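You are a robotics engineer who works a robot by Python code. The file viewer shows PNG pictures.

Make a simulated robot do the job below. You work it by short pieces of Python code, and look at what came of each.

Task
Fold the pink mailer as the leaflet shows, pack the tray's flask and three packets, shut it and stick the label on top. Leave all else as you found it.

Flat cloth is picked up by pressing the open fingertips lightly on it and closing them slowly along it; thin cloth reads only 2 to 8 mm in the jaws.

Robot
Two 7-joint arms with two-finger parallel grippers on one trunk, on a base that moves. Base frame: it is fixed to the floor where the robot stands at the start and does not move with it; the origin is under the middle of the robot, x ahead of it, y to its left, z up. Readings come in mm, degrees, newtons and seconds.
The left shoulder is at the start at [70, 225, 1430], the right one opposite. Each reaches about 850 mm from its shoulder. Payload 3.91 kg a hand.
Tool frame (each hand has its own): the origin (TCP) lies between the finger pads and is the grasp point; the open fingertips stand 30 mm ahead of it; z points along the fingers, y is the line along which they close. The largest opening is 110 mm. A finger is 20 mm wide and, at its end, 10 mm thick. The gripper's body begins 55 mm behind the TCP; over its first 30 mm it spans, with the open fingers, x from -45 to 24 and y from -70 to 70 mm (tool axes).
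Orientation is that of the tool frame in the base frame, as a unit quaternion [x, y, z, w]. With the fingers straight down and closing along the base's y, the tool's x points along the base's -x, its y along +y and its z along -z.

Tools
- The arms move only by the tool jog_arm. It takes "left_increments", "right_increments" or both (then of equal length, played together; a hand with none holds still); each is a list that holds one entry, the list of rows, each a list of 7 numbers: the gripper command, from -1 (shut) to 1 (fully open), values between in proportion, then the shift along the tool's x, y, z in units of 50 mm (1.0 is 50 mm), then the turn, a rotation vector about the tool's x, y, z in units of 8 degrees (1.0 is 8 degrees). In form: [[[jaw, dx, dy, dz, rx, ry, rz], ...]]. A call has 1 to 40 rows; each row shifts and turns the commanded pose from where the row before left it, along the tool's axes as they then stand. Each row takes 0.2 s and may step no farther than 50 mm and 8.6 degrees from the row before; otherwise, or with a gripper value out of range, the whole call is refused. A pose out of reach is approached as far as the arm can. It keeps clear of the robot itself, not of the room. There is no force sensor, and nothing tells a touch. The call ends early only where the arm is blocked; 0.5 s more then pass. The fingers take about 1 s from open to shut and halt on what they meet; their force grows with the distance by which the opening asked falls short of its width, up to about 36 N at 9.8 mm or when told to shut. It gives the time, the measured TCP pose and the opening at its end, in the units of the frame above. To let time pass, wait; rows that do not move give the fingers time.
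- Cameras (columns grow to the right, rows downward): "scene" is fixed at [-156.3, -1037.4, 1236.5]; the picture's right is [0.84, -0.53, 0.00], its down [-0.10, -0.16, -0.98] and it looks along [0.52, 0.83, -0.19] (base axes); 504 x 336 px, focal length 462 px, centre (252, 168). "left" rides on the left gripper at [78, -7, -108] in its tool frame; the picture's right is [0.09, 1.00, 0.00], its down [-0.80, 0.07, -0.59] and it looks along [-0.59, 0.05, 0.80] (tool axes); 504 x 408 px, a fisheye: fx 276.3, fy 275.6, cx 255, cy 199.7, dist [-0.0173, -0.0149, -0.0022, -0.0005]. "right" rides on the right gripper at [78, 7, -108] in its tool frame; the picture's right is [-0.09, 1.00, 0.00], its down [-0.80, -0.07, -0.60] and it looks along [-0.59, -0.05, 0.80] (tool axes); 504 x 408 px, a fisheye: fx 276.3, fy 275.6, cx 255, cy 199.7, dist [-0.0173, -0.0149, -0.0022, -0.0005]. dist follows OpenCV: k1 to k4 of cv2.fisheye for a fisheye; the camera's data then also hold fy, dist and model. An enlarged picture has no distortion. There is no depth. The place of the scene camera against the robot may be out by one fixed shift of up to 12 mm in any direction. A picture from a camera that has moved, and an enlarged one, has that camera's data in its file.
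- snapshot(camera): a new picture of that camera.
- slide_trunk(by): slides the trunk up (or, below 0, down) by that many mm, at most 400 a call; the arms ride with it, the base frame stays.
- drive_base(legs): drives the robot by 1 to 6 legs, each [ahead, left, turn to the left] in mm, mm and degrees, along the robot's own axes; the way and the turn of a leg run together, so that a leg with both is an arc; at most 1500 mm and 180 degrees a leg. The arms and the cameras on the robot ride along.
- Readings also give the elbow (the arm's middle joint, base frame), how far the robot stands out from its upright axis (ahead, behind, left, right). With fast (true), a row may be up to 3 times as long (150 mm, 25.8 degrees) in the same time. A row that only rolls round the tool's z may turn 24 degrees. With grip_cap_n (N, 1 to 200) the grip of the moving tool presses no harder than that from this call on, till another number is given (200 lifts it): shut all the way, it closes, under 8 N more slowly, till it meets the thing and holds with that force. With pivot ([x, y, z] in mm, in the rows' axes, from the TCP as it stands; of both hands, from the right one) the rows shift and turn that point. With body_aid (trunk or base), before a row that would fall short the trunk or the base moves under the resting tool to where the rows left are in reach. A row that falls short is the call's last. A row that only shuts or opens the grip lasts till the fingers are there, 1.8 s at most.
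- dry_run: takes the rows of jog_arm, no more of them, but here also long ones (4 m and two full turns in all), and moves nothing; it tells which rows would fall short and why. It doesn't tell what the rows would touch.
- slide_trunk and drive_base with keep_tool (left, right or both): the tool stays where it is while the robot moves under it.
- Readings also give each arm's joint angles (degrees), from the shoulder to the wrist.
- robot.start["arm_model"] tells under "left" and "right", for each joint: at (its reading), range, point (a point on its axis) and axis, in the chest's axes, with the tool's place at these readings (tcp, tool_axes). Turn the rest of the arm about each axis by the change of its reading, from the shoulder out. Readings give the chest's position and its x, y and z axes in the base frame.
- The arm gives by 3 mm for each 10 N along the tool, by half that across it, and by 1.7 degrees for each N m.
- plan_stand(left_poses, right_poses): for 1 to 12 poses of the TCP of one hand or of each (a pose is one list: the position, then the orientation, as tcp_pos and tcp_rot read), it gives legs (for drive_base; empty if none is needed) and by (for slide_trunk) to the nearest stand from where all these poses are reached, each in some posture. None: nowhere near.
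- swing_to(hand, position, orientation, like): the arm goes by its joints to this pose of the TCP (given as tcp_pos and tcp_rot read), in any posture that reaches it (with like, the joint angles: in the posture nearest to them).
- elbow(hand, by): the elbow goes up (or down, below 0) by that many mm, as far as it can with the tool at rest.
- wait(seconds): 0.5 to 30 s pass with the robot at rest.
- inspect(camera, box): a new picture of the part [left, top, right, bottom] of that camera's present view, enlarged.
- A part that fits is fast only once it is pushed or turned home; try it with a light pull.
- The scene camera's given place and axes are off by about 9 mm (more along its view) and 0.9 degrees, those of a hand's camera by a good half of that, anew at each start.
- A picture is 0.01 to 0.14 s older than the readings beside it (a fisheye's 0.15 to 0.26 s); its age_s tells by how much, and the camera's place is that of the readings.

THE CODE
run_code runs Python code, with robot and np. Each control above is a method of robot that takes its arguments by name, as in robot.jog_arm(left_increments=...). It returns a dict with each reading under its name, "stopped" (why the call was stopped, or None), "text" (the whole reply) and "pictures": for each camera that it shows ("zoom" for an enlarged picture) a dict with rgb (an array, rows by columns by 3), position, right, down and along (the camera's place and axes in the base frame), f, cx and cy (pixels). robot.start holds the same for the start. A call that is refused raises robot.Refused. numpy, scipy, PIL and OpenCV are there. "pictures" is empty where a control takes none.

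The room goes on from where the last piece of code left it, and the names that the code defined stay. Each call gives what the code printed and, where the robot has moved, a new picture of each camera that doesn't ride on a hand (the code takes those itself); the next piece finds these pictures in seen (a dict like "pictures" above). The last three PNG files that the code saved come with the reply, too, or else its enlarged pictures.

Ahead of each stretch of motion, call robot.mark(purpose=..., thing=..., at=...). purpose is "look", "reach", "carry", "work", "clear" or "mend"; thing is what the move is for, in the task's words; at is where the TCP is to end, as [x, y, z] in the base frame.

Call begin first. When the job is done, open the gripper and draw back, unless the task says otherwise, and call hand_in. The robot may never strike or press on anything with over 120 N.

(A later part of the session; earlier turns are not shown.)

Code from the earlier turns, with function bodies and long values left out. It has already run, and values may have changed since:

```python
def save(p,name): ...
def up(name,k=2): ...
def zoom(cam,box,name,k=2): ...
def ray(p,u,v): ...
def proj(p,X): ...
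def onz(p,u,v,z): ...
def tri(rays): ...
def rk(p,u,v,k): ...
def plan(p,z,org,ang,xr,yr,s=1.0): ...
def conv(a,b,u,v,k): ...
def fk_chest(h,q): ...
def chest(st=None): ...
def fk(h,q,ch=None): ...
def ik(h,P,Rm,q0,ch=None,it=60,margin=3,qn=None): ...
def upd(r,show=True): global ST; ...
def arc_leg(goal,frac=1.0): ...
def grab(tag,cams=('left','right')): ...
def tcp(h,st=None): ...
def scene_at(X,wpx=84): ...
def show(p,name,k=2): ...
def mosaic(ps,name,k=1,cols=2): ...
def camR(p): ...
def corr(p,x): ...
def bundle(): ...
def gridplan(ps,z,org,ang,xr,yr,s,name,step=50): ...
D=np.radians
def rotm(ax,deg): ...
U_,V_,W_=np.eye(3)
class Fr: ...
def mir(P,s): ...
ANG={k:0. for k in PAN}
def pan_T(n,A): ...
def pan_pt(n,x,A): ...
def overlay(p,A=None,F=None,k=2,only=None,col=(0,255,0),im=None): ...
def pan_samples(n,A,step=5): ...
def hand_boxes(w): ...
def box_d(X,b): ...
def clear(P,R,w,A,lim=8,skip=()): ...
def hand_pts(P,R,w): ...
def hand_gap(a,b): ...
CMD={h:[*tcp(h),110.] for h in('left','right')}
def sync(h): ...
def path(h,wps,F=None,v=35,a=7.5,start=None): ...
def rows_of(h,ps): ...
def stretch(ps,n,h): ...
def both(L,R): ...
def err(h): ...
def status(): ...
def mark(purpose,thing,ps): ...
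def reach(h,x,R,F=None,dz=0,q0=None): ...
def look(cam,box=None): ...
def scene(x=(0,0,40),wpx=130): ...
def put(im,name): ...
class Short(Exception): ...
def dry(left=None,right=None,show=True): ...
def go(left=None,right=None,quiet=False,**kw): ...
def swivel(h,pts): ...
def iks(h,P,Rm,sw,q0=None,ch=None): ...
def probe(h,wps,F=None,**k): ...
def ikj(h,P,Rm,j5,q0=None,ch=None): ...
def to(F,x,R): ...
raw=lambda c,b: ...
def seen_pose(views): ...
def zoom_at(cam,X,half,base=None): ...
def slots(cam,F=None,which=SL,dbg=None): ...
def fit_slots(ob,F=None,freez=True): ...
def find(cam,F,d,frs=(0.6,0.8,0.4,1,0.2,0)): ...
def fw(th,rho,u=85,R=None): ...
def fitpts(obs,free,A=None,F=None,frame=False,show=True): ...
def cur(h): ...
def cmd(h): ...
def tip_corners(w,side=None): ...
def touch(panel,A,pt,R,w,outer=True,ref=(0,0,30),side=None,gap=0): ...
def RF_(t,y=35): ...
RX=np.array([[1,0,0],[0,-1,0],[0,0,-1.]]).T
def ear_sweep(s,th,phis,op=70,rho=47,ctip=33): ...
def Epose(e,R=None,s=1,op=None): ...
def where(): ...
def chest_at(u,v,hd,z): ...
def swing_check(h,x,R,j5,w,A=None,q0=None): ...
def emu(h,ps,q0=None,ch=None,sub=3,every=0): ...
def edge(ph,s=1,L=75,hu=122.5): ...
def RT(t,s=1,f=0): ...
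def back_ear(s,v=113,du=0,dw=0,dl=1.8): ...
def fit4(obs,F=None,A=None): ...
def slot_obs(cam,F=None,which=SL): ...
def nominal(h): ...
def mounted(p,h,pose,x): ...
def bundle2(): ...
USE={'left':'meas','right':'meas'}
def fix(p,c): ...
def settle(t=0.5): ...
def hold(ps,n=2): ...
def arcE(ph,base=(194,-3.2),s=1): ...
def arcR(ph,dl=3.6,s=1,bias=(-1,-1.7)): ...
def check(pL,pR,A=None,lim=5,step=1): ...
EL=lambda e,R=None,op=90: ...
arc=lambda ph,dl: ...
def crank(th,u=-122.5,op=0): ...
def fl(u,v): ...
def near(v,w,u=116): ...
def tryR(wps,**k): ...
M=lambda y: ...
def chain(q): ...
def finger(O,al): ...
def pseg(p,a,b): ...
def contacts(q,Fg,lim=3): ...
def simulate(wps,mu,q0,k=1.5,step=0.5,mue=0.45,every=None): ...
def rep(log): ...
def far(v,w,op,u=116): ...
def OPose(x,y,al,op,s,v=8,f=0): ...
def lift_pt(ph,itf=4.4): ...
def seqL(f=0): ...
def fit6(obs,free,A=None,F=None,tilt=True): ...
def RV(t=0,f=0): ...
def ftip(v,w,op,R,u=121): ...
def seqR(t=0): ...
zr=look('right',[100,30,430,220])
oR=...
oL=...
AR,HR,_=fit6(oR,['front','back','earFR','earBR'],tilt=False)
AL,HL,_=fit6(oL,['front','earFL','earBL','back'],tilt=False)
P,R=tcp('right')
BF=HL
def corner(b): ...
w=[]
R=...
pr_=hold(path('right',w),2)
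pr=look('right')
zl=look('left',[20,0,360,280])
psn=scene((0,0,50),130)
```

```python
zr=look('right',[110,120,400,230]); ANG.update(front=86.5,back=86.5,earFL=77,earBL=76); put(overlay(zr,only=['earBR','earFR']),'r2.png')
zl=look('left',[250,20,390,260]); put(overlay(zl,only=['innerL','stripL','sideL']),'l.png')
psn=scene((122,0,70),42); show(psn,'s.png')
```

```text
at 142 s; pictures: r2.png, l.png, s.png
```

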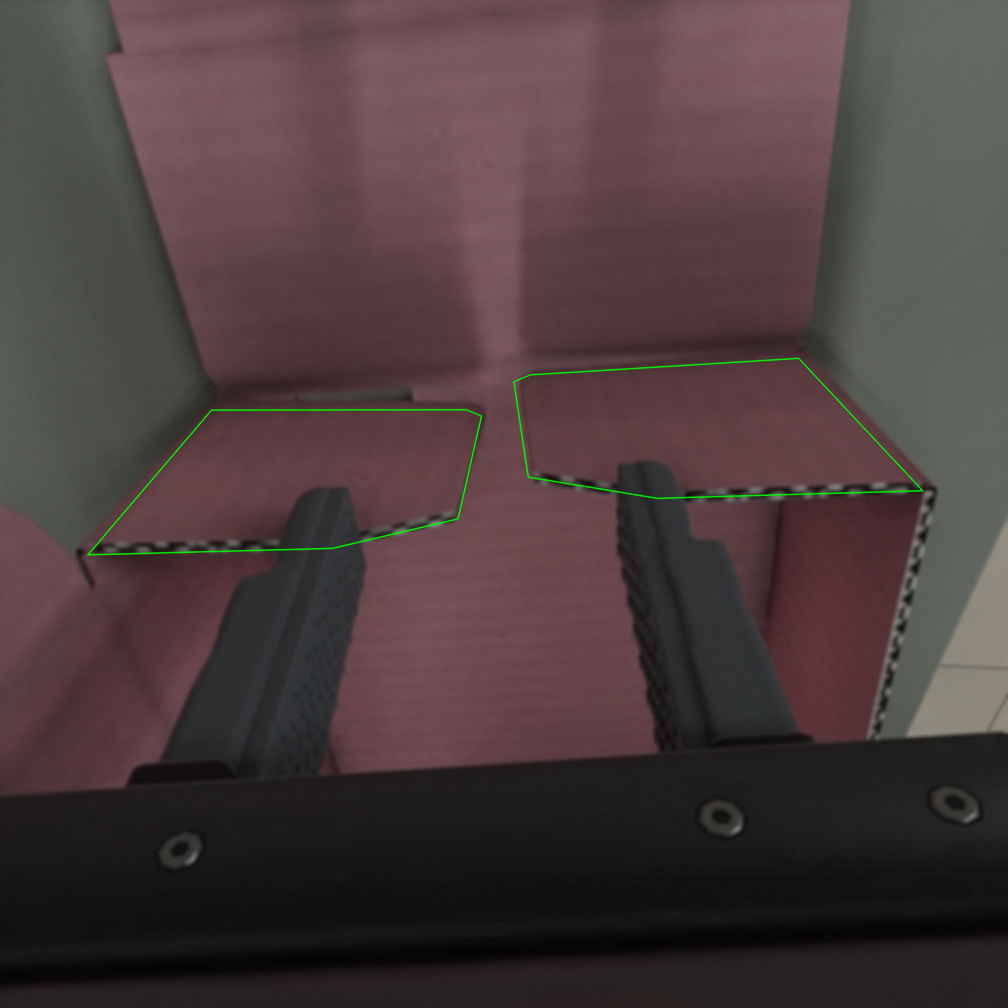

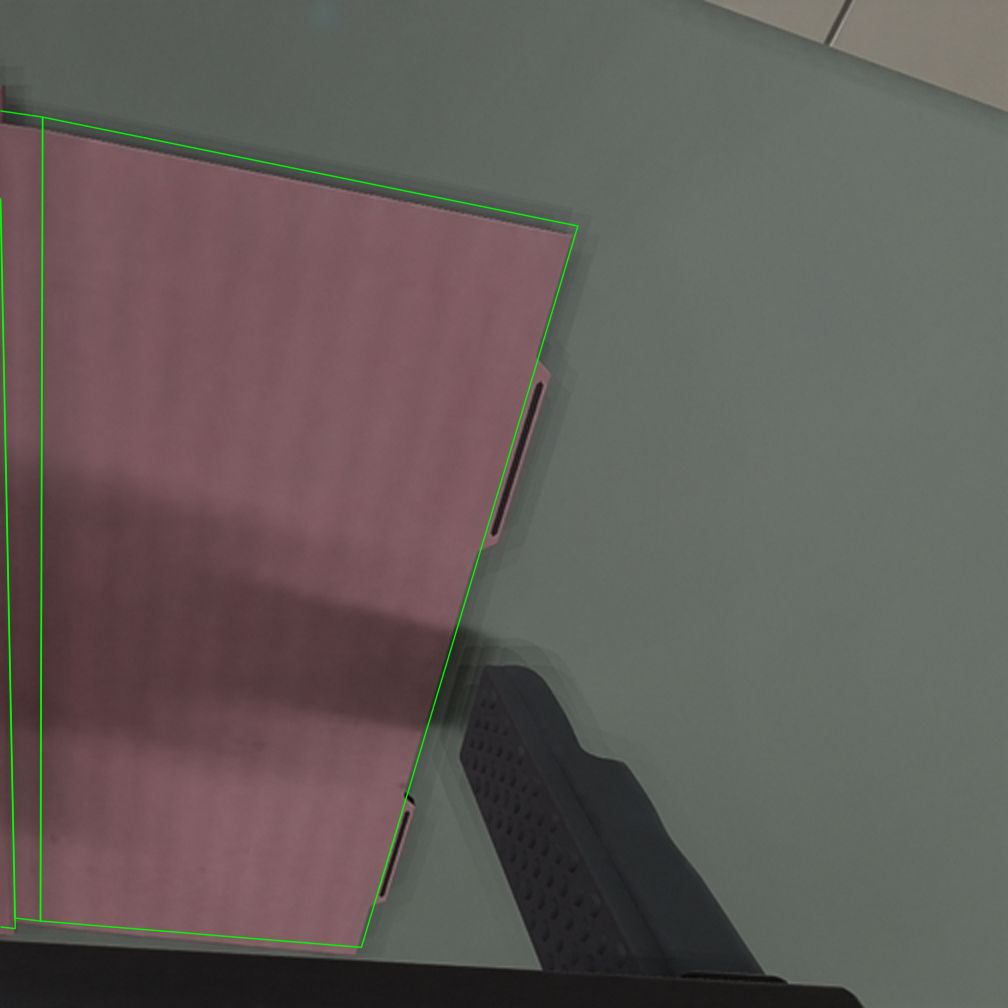

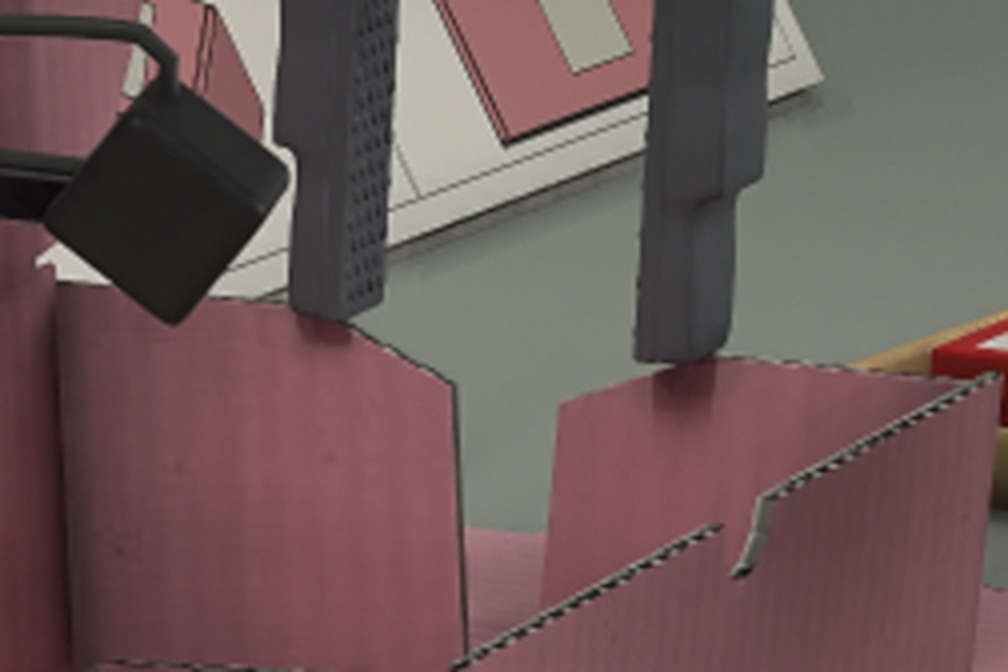

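```python
def lift_pt(ph,itf=4.3,L=75.4):
    e=edge(ph,1,L-itf,208.5); return e[0]-125,max(-2.75,e[1]-1.2)
OL=lambda x,y,al=2.5,op=90: OPose(x,y,al,op,-1,v=3)
w=[OL(162.5,1),OL(162,-2.75),OL(158.3,-2.75),OL(155,-2.75)]+[OL(*lift_pt(p)) for p in (2.5,6,11,17,24,31)]
pl_=hold(path('left',w),2)
mark('work','pink mailer: lift the left side flap',pl_); go(left=pl_)
A=dict(ANG); A.update(stripL=15.5,innerL=15.5)
pl=look('left'); put(overlay(pl,A),'l.png')
psn=scene((-190,0,30),90); put(overlay(psn,A,only=['sideL','stripL','innerL','earFL']),'s.png')
```

```text
left tcp [-231.8    1.9   66.5] err [-5.3 -1.1  0.2] [ 0.2  0.5 -0.1] w 91.1 q [81.4, 44.5, -111.8, 89.4, -60.5, -4.8, 135.8]
right tcp [122.5   0.3 103.3] err [1.5 0.3 8.1] [ 1.1 -0.3 -0.5] w 50.7 q [9.0, -7.3, -6.3, 95.4, -25.1, -105.5, -59.1]
clock 144.2 chest z 1290.5 base [1200.5, -131.3, 116.5]
at 144 s; pictures: scene, l.png, s.png
```

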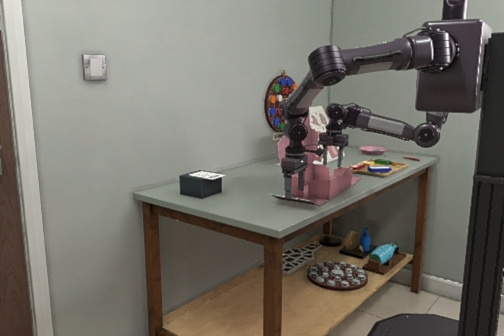

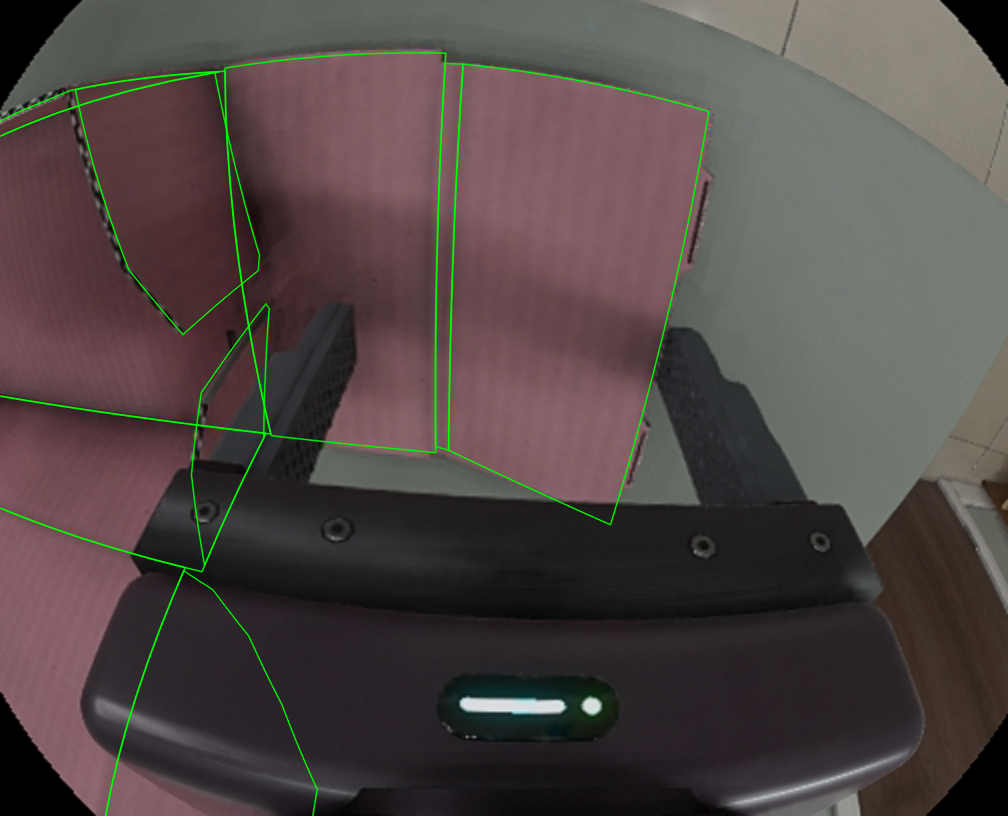

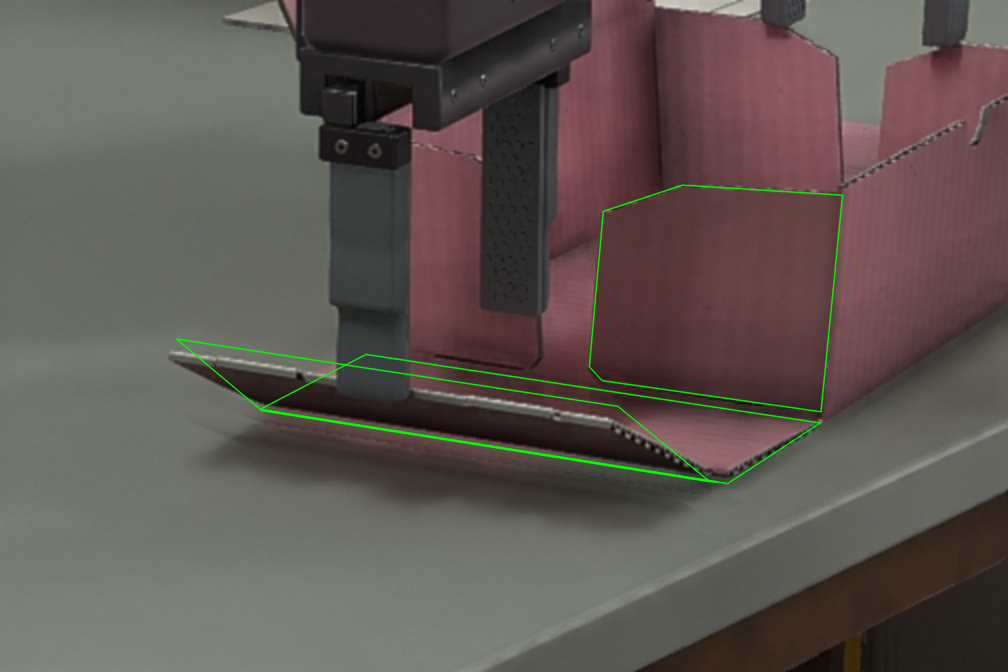

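```python
w=[OL(*lift_pt(35.5),8),OL(*lift_pt(40),15),OL(133,47,21),OL(123,46,25),OL(112,43,27),OL(101,41,27),OL(90,44,26),OL(80,53,23),OL(69,66,18),OL(57,77,13)]
pl_=hold(path('left',w),2)
PR,RR=cmd('right'); R0=tuple(CMD['right'])
pr_=[R0]*3+path('right',[(PR+[0,0,0.5],RR,57),(PR+[0,0,3],RR,57)]); pr_+= [pr_[-1]]*(len(pl_)-len(pr_))
mark('work','pink mailer: raise the left side wall',pl_); go(left=pl_,right=pr_)
A=dict(ANG); A.update(sideL=50,stripL=14,innerL=14,front=84,back=84,earFL=85,earBL=85)
pl=look('left'); put(overlay(pl,A),'l.png')
pr=look('right'); put(overlay(pr,A,only=['earBR','earFR','sideR','front','back']),'r.png')
psn=scene((-150,0,60),100); put(overlay(psn,A,only=['sideL','stripL','innerL','earFL']),'s.png')
```

```text
left tcp [-145.1    3.5  116.2] err [-0.2  0.5 -0.2] [ 0.  -0.3 -0.2] w 90.3 q [82.5, 43.0, -105.2, 94.7, -59.8, 0.9, 141.6]
right tcp [122.2   1.  105.3] err [1.2 1.  7.1] [ 0.8 -0.3 -0.5] w 55.9 q [9.2, -7.6, -6.2, 95.3, -25.1, -106.0, -59.3]
clock 147.3 chest z 1292.6 base [1200.5, -131.3, 116.5]
at 147 s; pictures: scene, l.png, r.png, s.png
```

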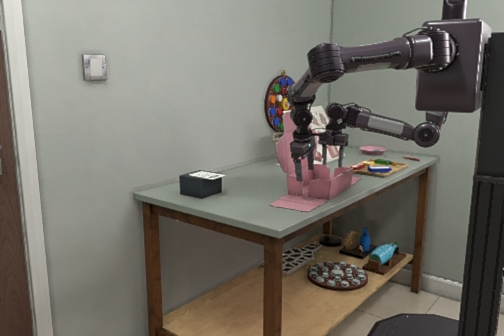

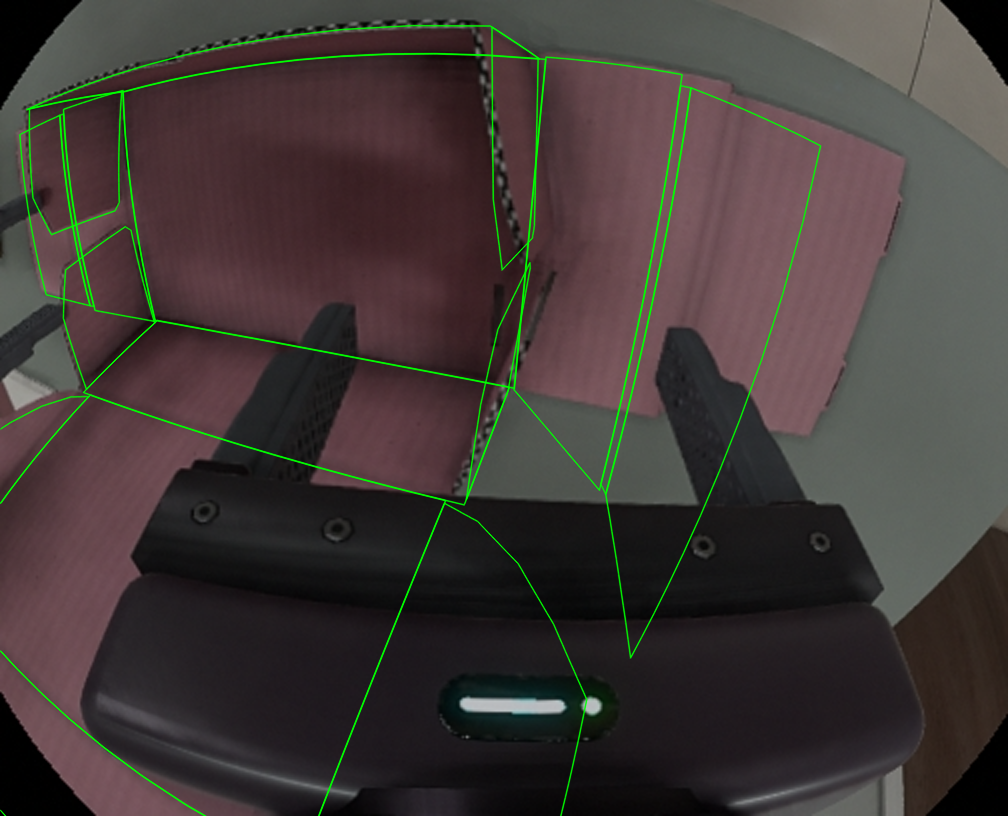

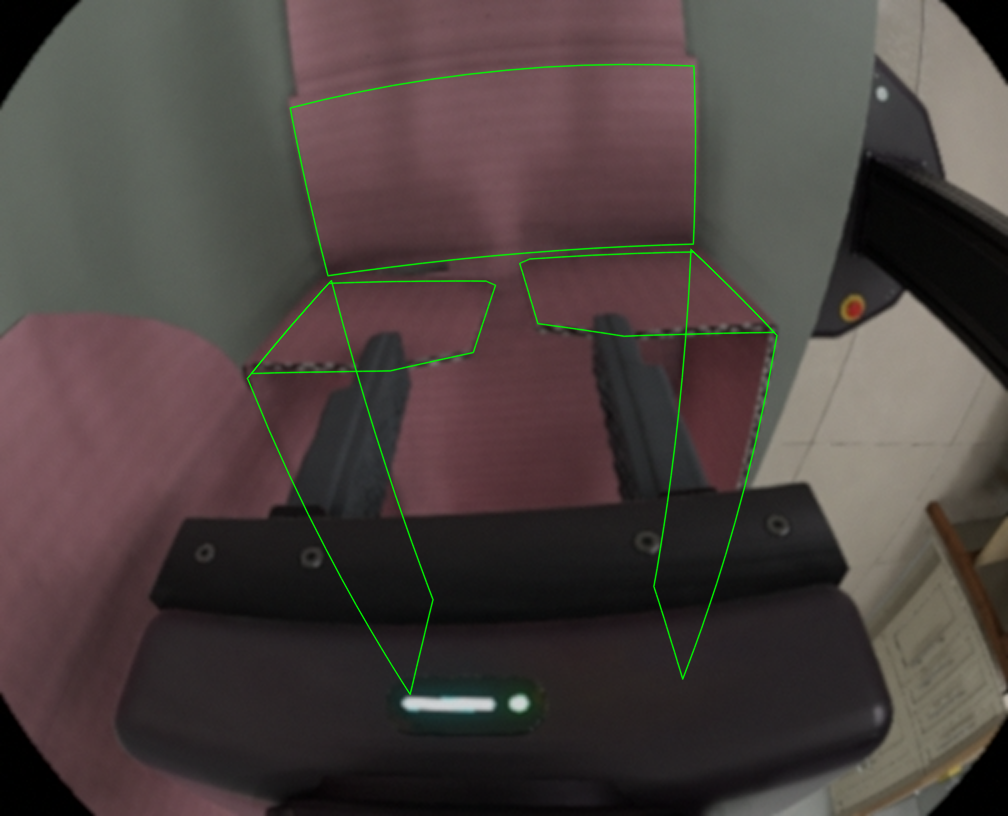

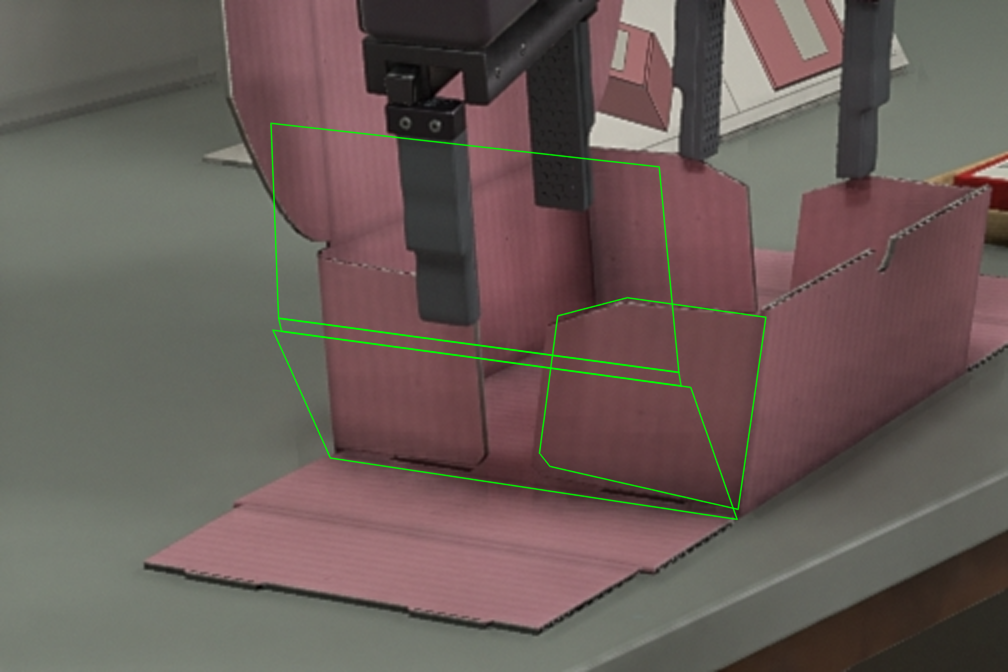

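```python
ANG.update(front=84,back=84,earFL=77,earBL=76)
psn=scene((-250,-20,0),45); put(overlay(psn,only=['sideL','stripL','innerL']),'s.png'); show(psn,'s2.png')
zl=look('left',[280,20,470,240]); put(overlay(zl,only=['sideL','stripL','innerL']),'l.png')
```

```text
at 147 s; pictures: s.png, s2.png, l.png
```

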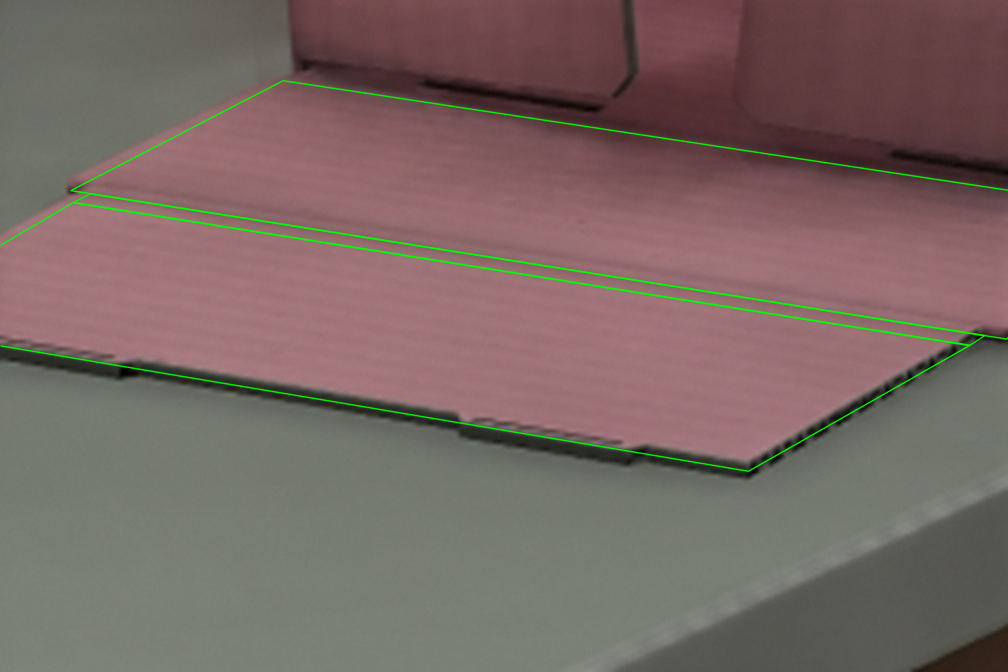

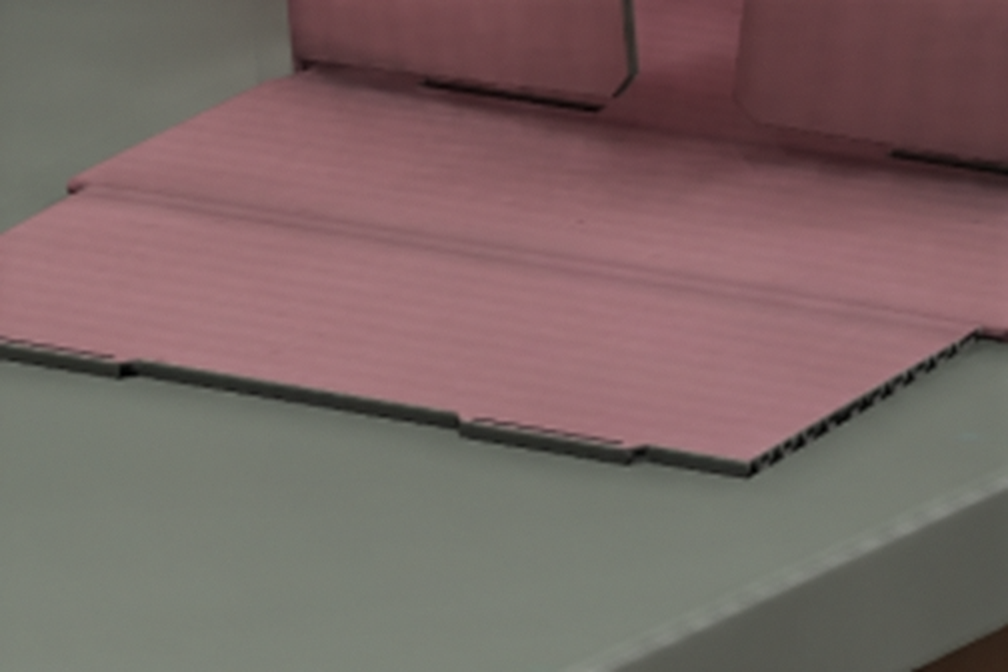

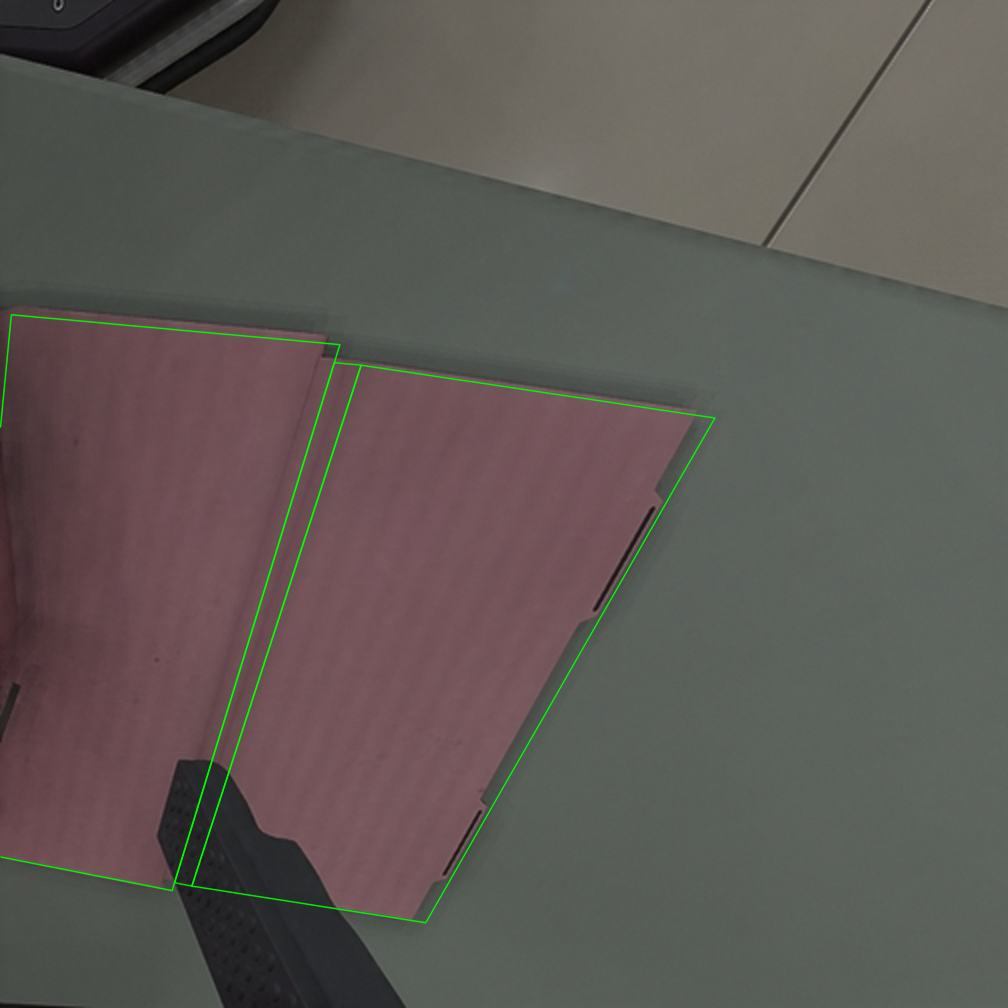

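```python
OL=lambda x,y,al=2.5,op=90: OPose(x,y,al,op,-1,v=0)
pl_=hold(path('left',[OL(115,60,7)+(35,),OL(152,30)+(30,),OL(161.5,7)+(18,)]),2)
mark('mend','pink mailer: left side flap again',pl_); go(left=pl_)
zl=look('left',[20,0,360,280]); put(overlay(zl),'l.png')
zl2=look('left',[250,20,390,260]); show(zl2,'l2.png')
```

```text
left tcp [-2.42e+02 -1.00e-01  3.88e+01] err [ 0.9 -0.1 -0.2] [ 0.2 -0.1 -0.2] w 90.3 q [78.7, 44.5, -113.9, 86.5, -55.8, -4.5, 132.7]
right tcp [122.1   0.9 105.3] err [1.1 0.9 7.1] [ 0.5 -0.4 -0.4] w 55.9 q [9.2, -7.6, -6.1, 95.3, -25.1, -106.0, -59.3]
clock 149.8 chest z 1292.8 base [1200.5, -131.3, 116.5]
at 150 s; pictures: scene, l.png, l2.png
```

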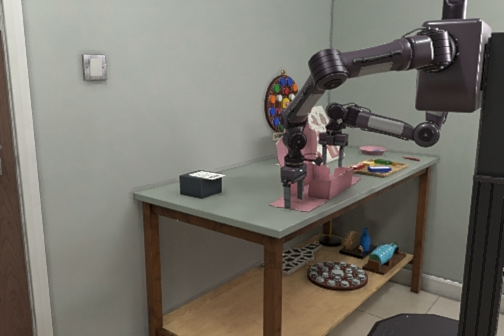

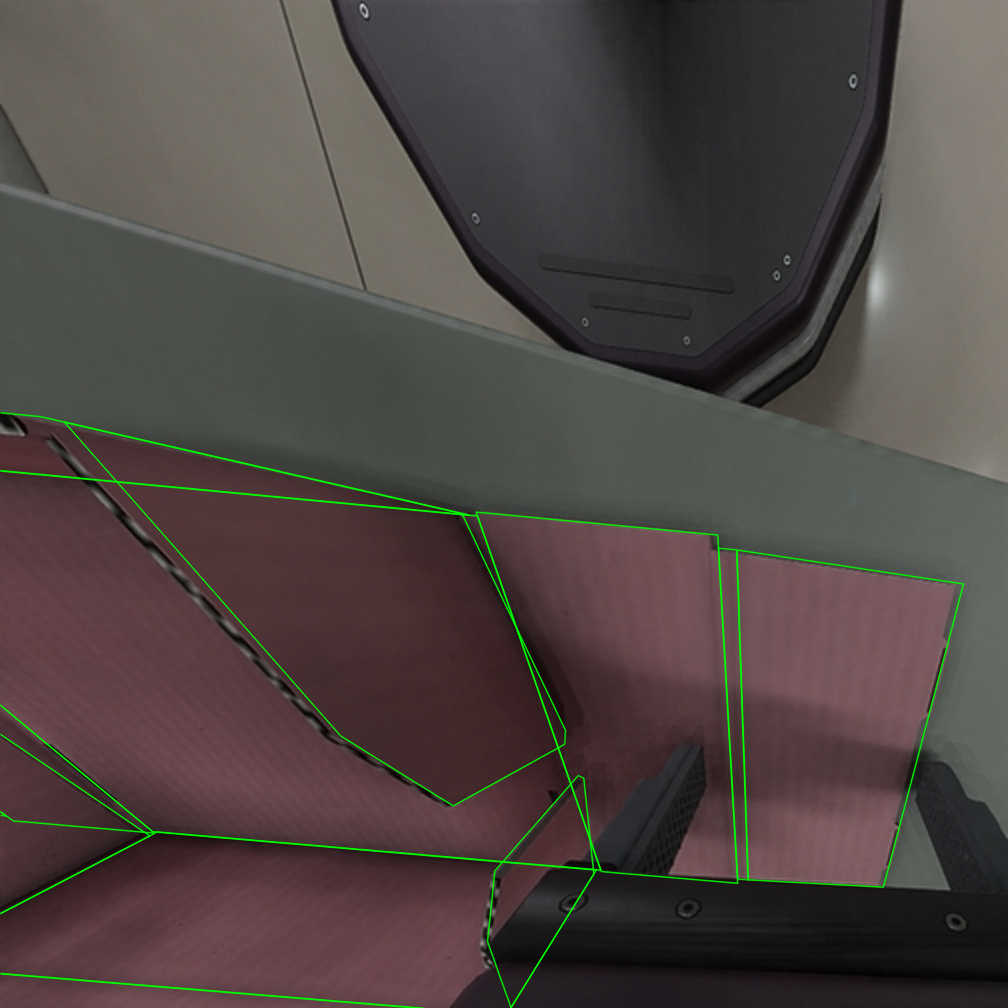

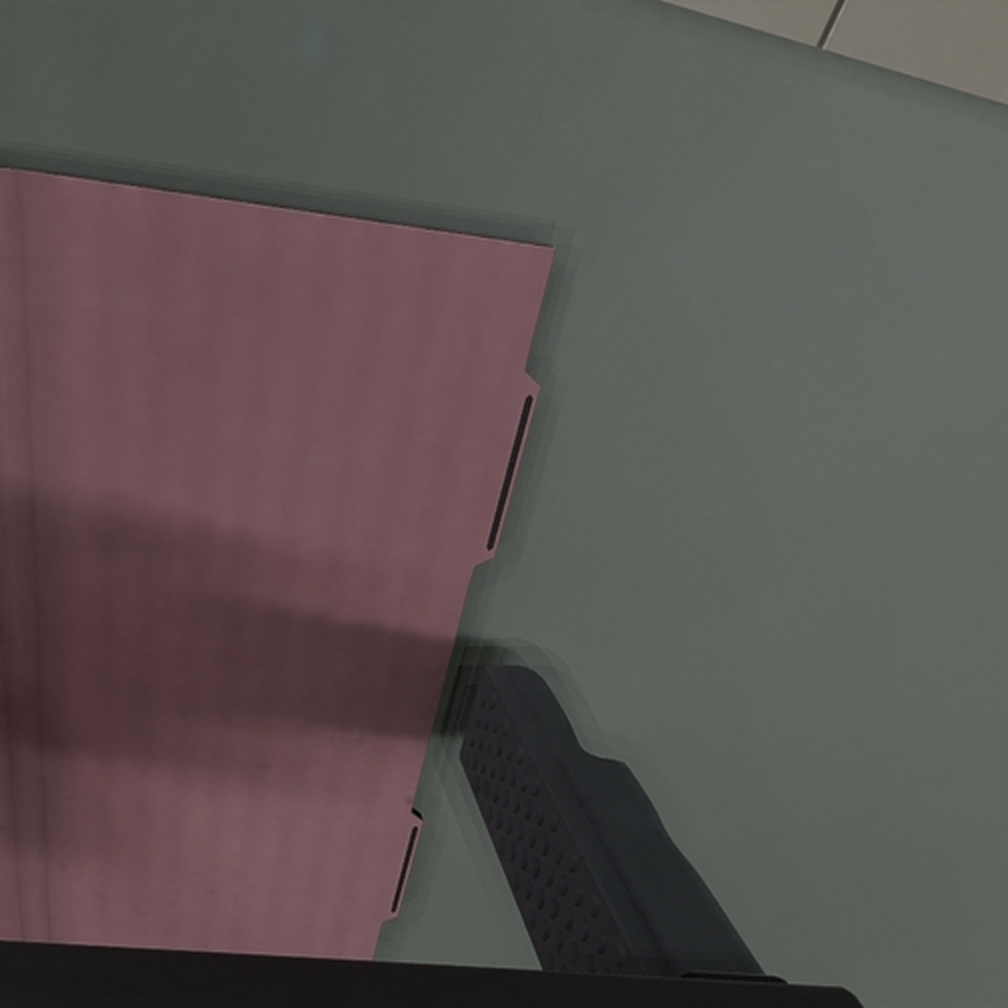

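```python
es=[]
for uv in [(555,247),(464,605),(428,760)]:
    o,d=rk(zl2,*uv,2); X=o+d*(BF.o[2]+1.25-o[2])/d[2]; print(BF.i(X).round(1)); es.append(BF.i(X)[0])
du=np.mean(es[1:])+284.5-0.5; print(du)
BF=Fr(BF.p([du,0,0]),BF.a)
def lift_pt(ph,itf=4.0):
    x=77.5+6*np.cos(D(ph/2))+(76-itf)*np.cos(D(ph))+1.25*np.sin(D(ph)); y=6*np.sin(D(ph/2))+(76-itf)*np.sin(D(ph))-1.25*np.cos(D(ph))
    return x,max(-2.9,y-1.2)
w=[OL(162.8,1),OL(162.3,-2.9),OL(158.8,-2.9),OL(155.5,-2.9)]+[OL(*lift_pt(p,i)) for p,i in [(2.5,4),(6,4),(11,4),(17,3.8),(24,3.6),(32,3.5),(40,3.5),(48,3.5),(55,3.7),(61,4.5)]]
x,y=lift_pt(61,4.5); w+=[OL(x-5,y-0.5)]
print([(round(-(BF.i(Epose_inv)[0])) ) for Epose_inv in []], x,y)
pl_=hold(path('left',w),2)
mark('work','pink mailer: lift the left side flap',pl_); go(left=pl_)
A=dict(ANG); A.update(stripL=33,innerL=33)
pl=look('left'); put(overlay(pl,A),'l.png')
psn=scene((-200,0,50),70); put(overlay(psn,A,only=['sideL','stripL','innerL']),'s.png')
```

```text
[-281.8  -72.5    1.2]
[-281.9  -18.2    1.2]
[-282.5   14.7    1.2]
1.796272014420424
[] 118.4269374441865 63.77452721292309
left tcp [-195.6    0.7   95.1] err [-0.8  0.7 -0.2] [ 0.2 -0.1 -0.2] w 90.3 q [84.8, 42.0, -110.5, 93.4, -64.1, -4.0, 141.9]
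right tcp [120.5   0.9 105.3] err [1.3 0.9 7.1] [ 0.4 -0.3 -0.4] w 55.9 q [9.3, -7.9, -6.0, 95.7, -25.1, -106.7, -59.5]
clock 153.2 chest z 1287.6 base [1200.5, -131.3, 116.5]
at 153 s; pictures: scene, l.png, s.png
```

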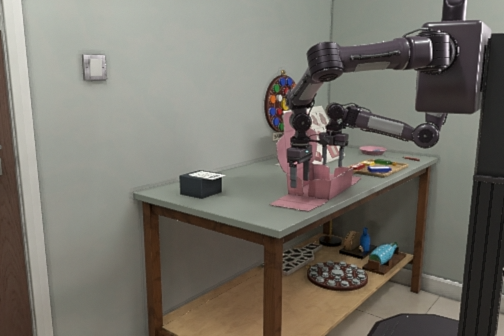

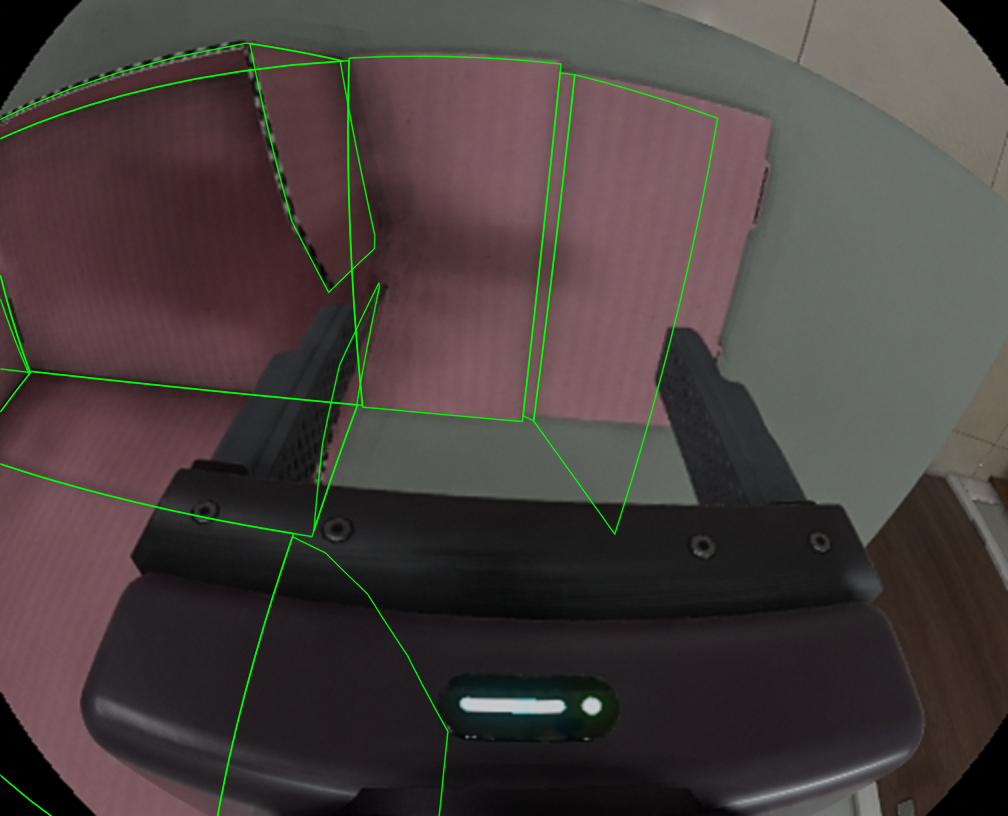

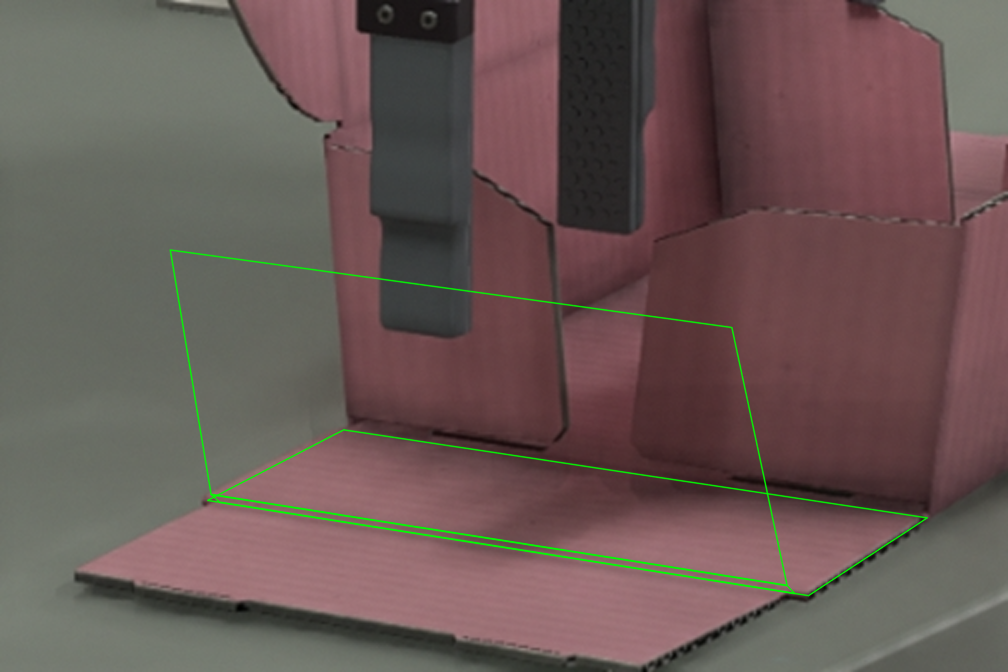

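```python
psn=scene((-250,-20,0),45); put(overlay(psn,only=['sideL','stripL','innerL']),'s.png')
zl=look('left',[250,20,420,240]); put(overlay(zl,only=['sideL','stripL','innerL']),'l.png')
pr=look('right'); put(overlay(pr,only=['earBR','earFR','sideR','front','back']),'r.png')
print(robot.start.keys())
```

```text
dict_keys(['stopped', 'text', 'clock', 'left_tcp_pos', 'left_tcp_rot', 'left_grip_width', 'left_joint angles', 'left_elbow', 'right_tcp_pos', 'right_tcp_rot', 'right_grip_width', 'right_joint angles', 'right_elbow', 'trunk travel left (down, up)', 'robot x, y, heading', 'stands out', 'chest position', 'chest axes', 'pictures', 'arm_model'])
at 153 s; pictures: s.png, l.png, r.png
```

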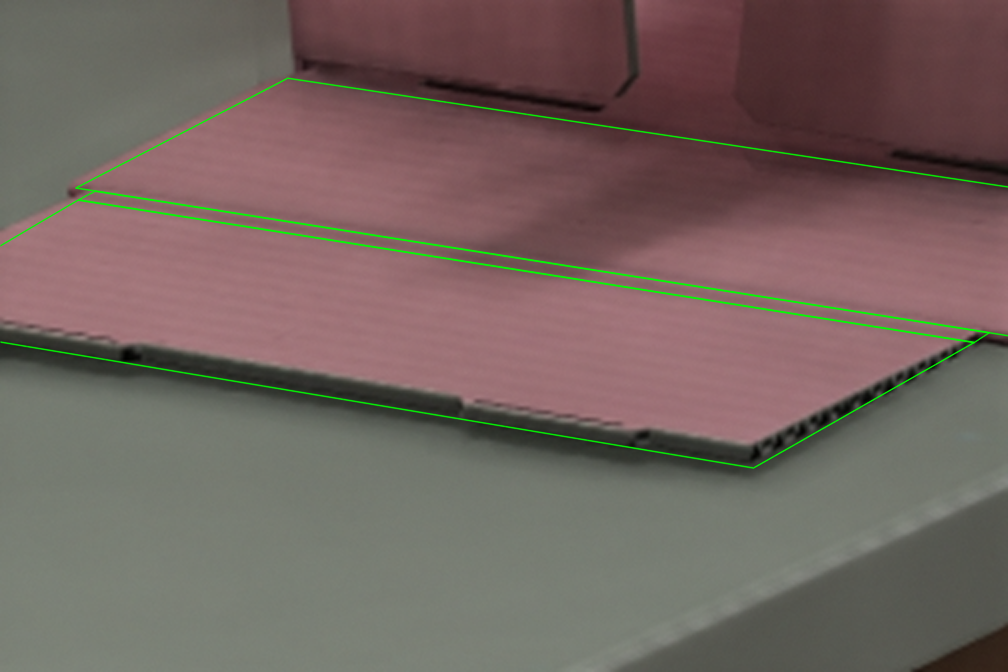

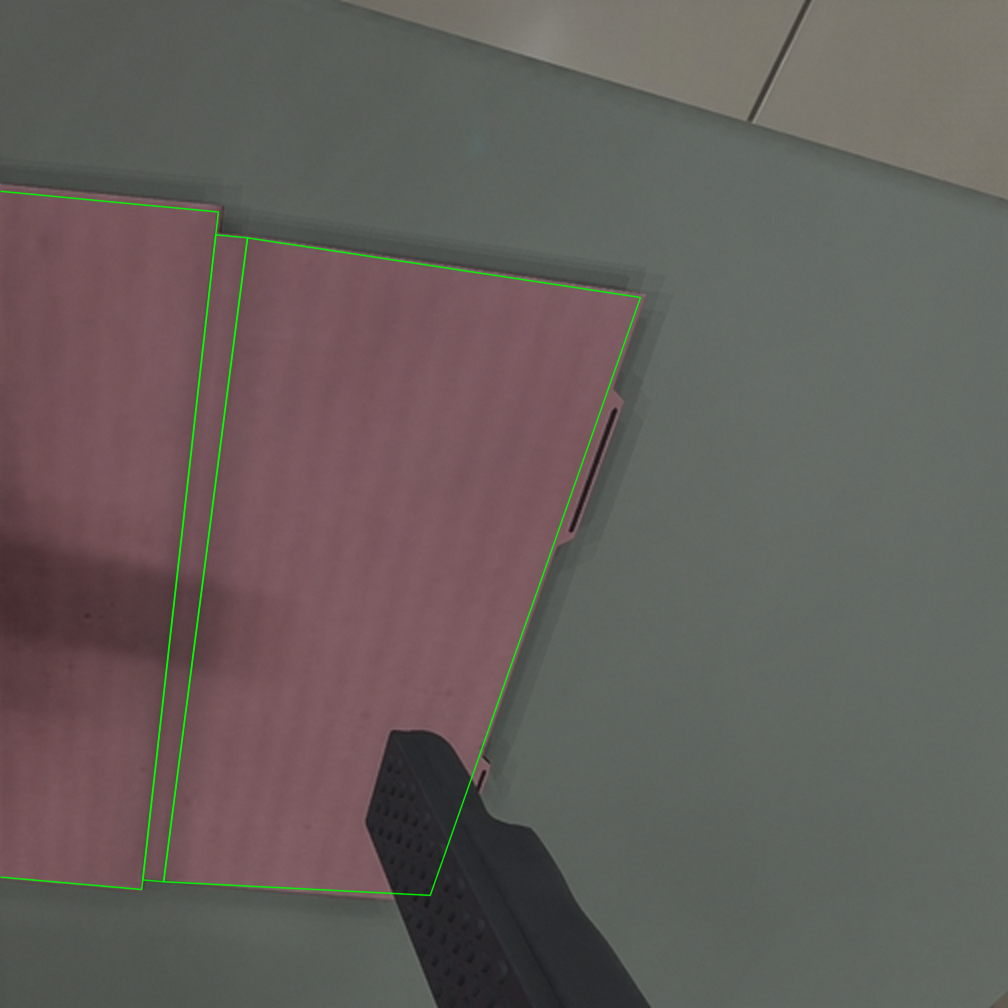

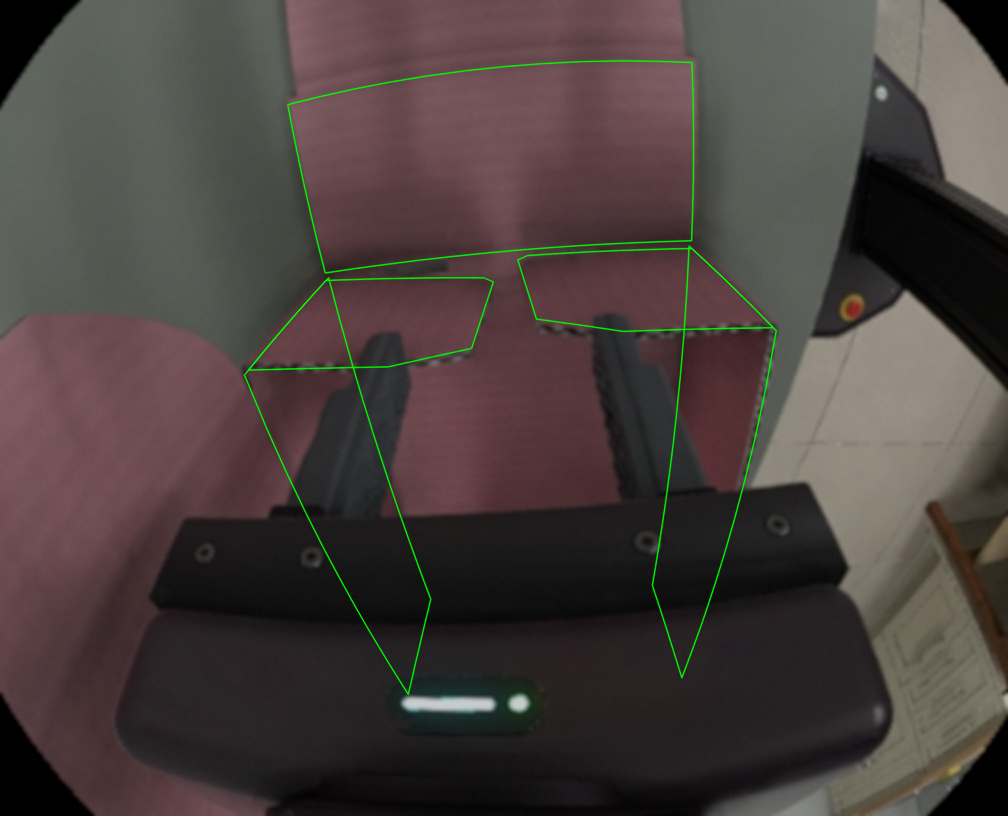

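```python
def lift_pt(ph,itf=4.0):
    x=83.5+(76-itf)*np.cos(D(ph))+1.25*np.sin(D(ph)); y=(76-itf)*np.sin(D(ph))-1.25*np.cos(D(ph))
    return x,max(-2.4,y-1.2)
w=[OL(150,36)+(26,),OL(163,12),OL(163,2),OL(162.3,-2.4),OL(158.8,-2.4),OL(155.3,-2.4)]+[OL(*lift_pt(p,4.3)) for p in (3,8,14,21,28,35,42)]
pl_=hold(path('left',w),2)
mark('mend','pink mailer: lift the left side flap',pl_); go(left=pl_)
A=dict(ANG); A.update(stripL=21,innerL=21)
pl=look('left'); put(overlay(pl,A),'l.png')
psn=scene((-250,0,45),50); put(overlay(psn,A,only=['sideL','stripL','innerL']),'s.png')
```

```text
left tcp [-223.     0.5   76.9] err [-4.   0.5 -0.9] [ 0.   0.7 -0.1] w 91.0 q [82.4, 44.2, -110.9, 91.4, -62.4, -5.0, 137.8]
right tcp [120.3   0.8 105.3] err [1.1 0.8 7.1] [ 0.5 -0.4 -0.4] w 55.9 q [9.3, -7.7, -6.0, 95.5, -25.1, -106.4, -59.4]
clock 156.5 chest z 1289.6 base [1200.5, -131.3, 116.5]
at 157 s; pictures: scene, l.png, s.png
```

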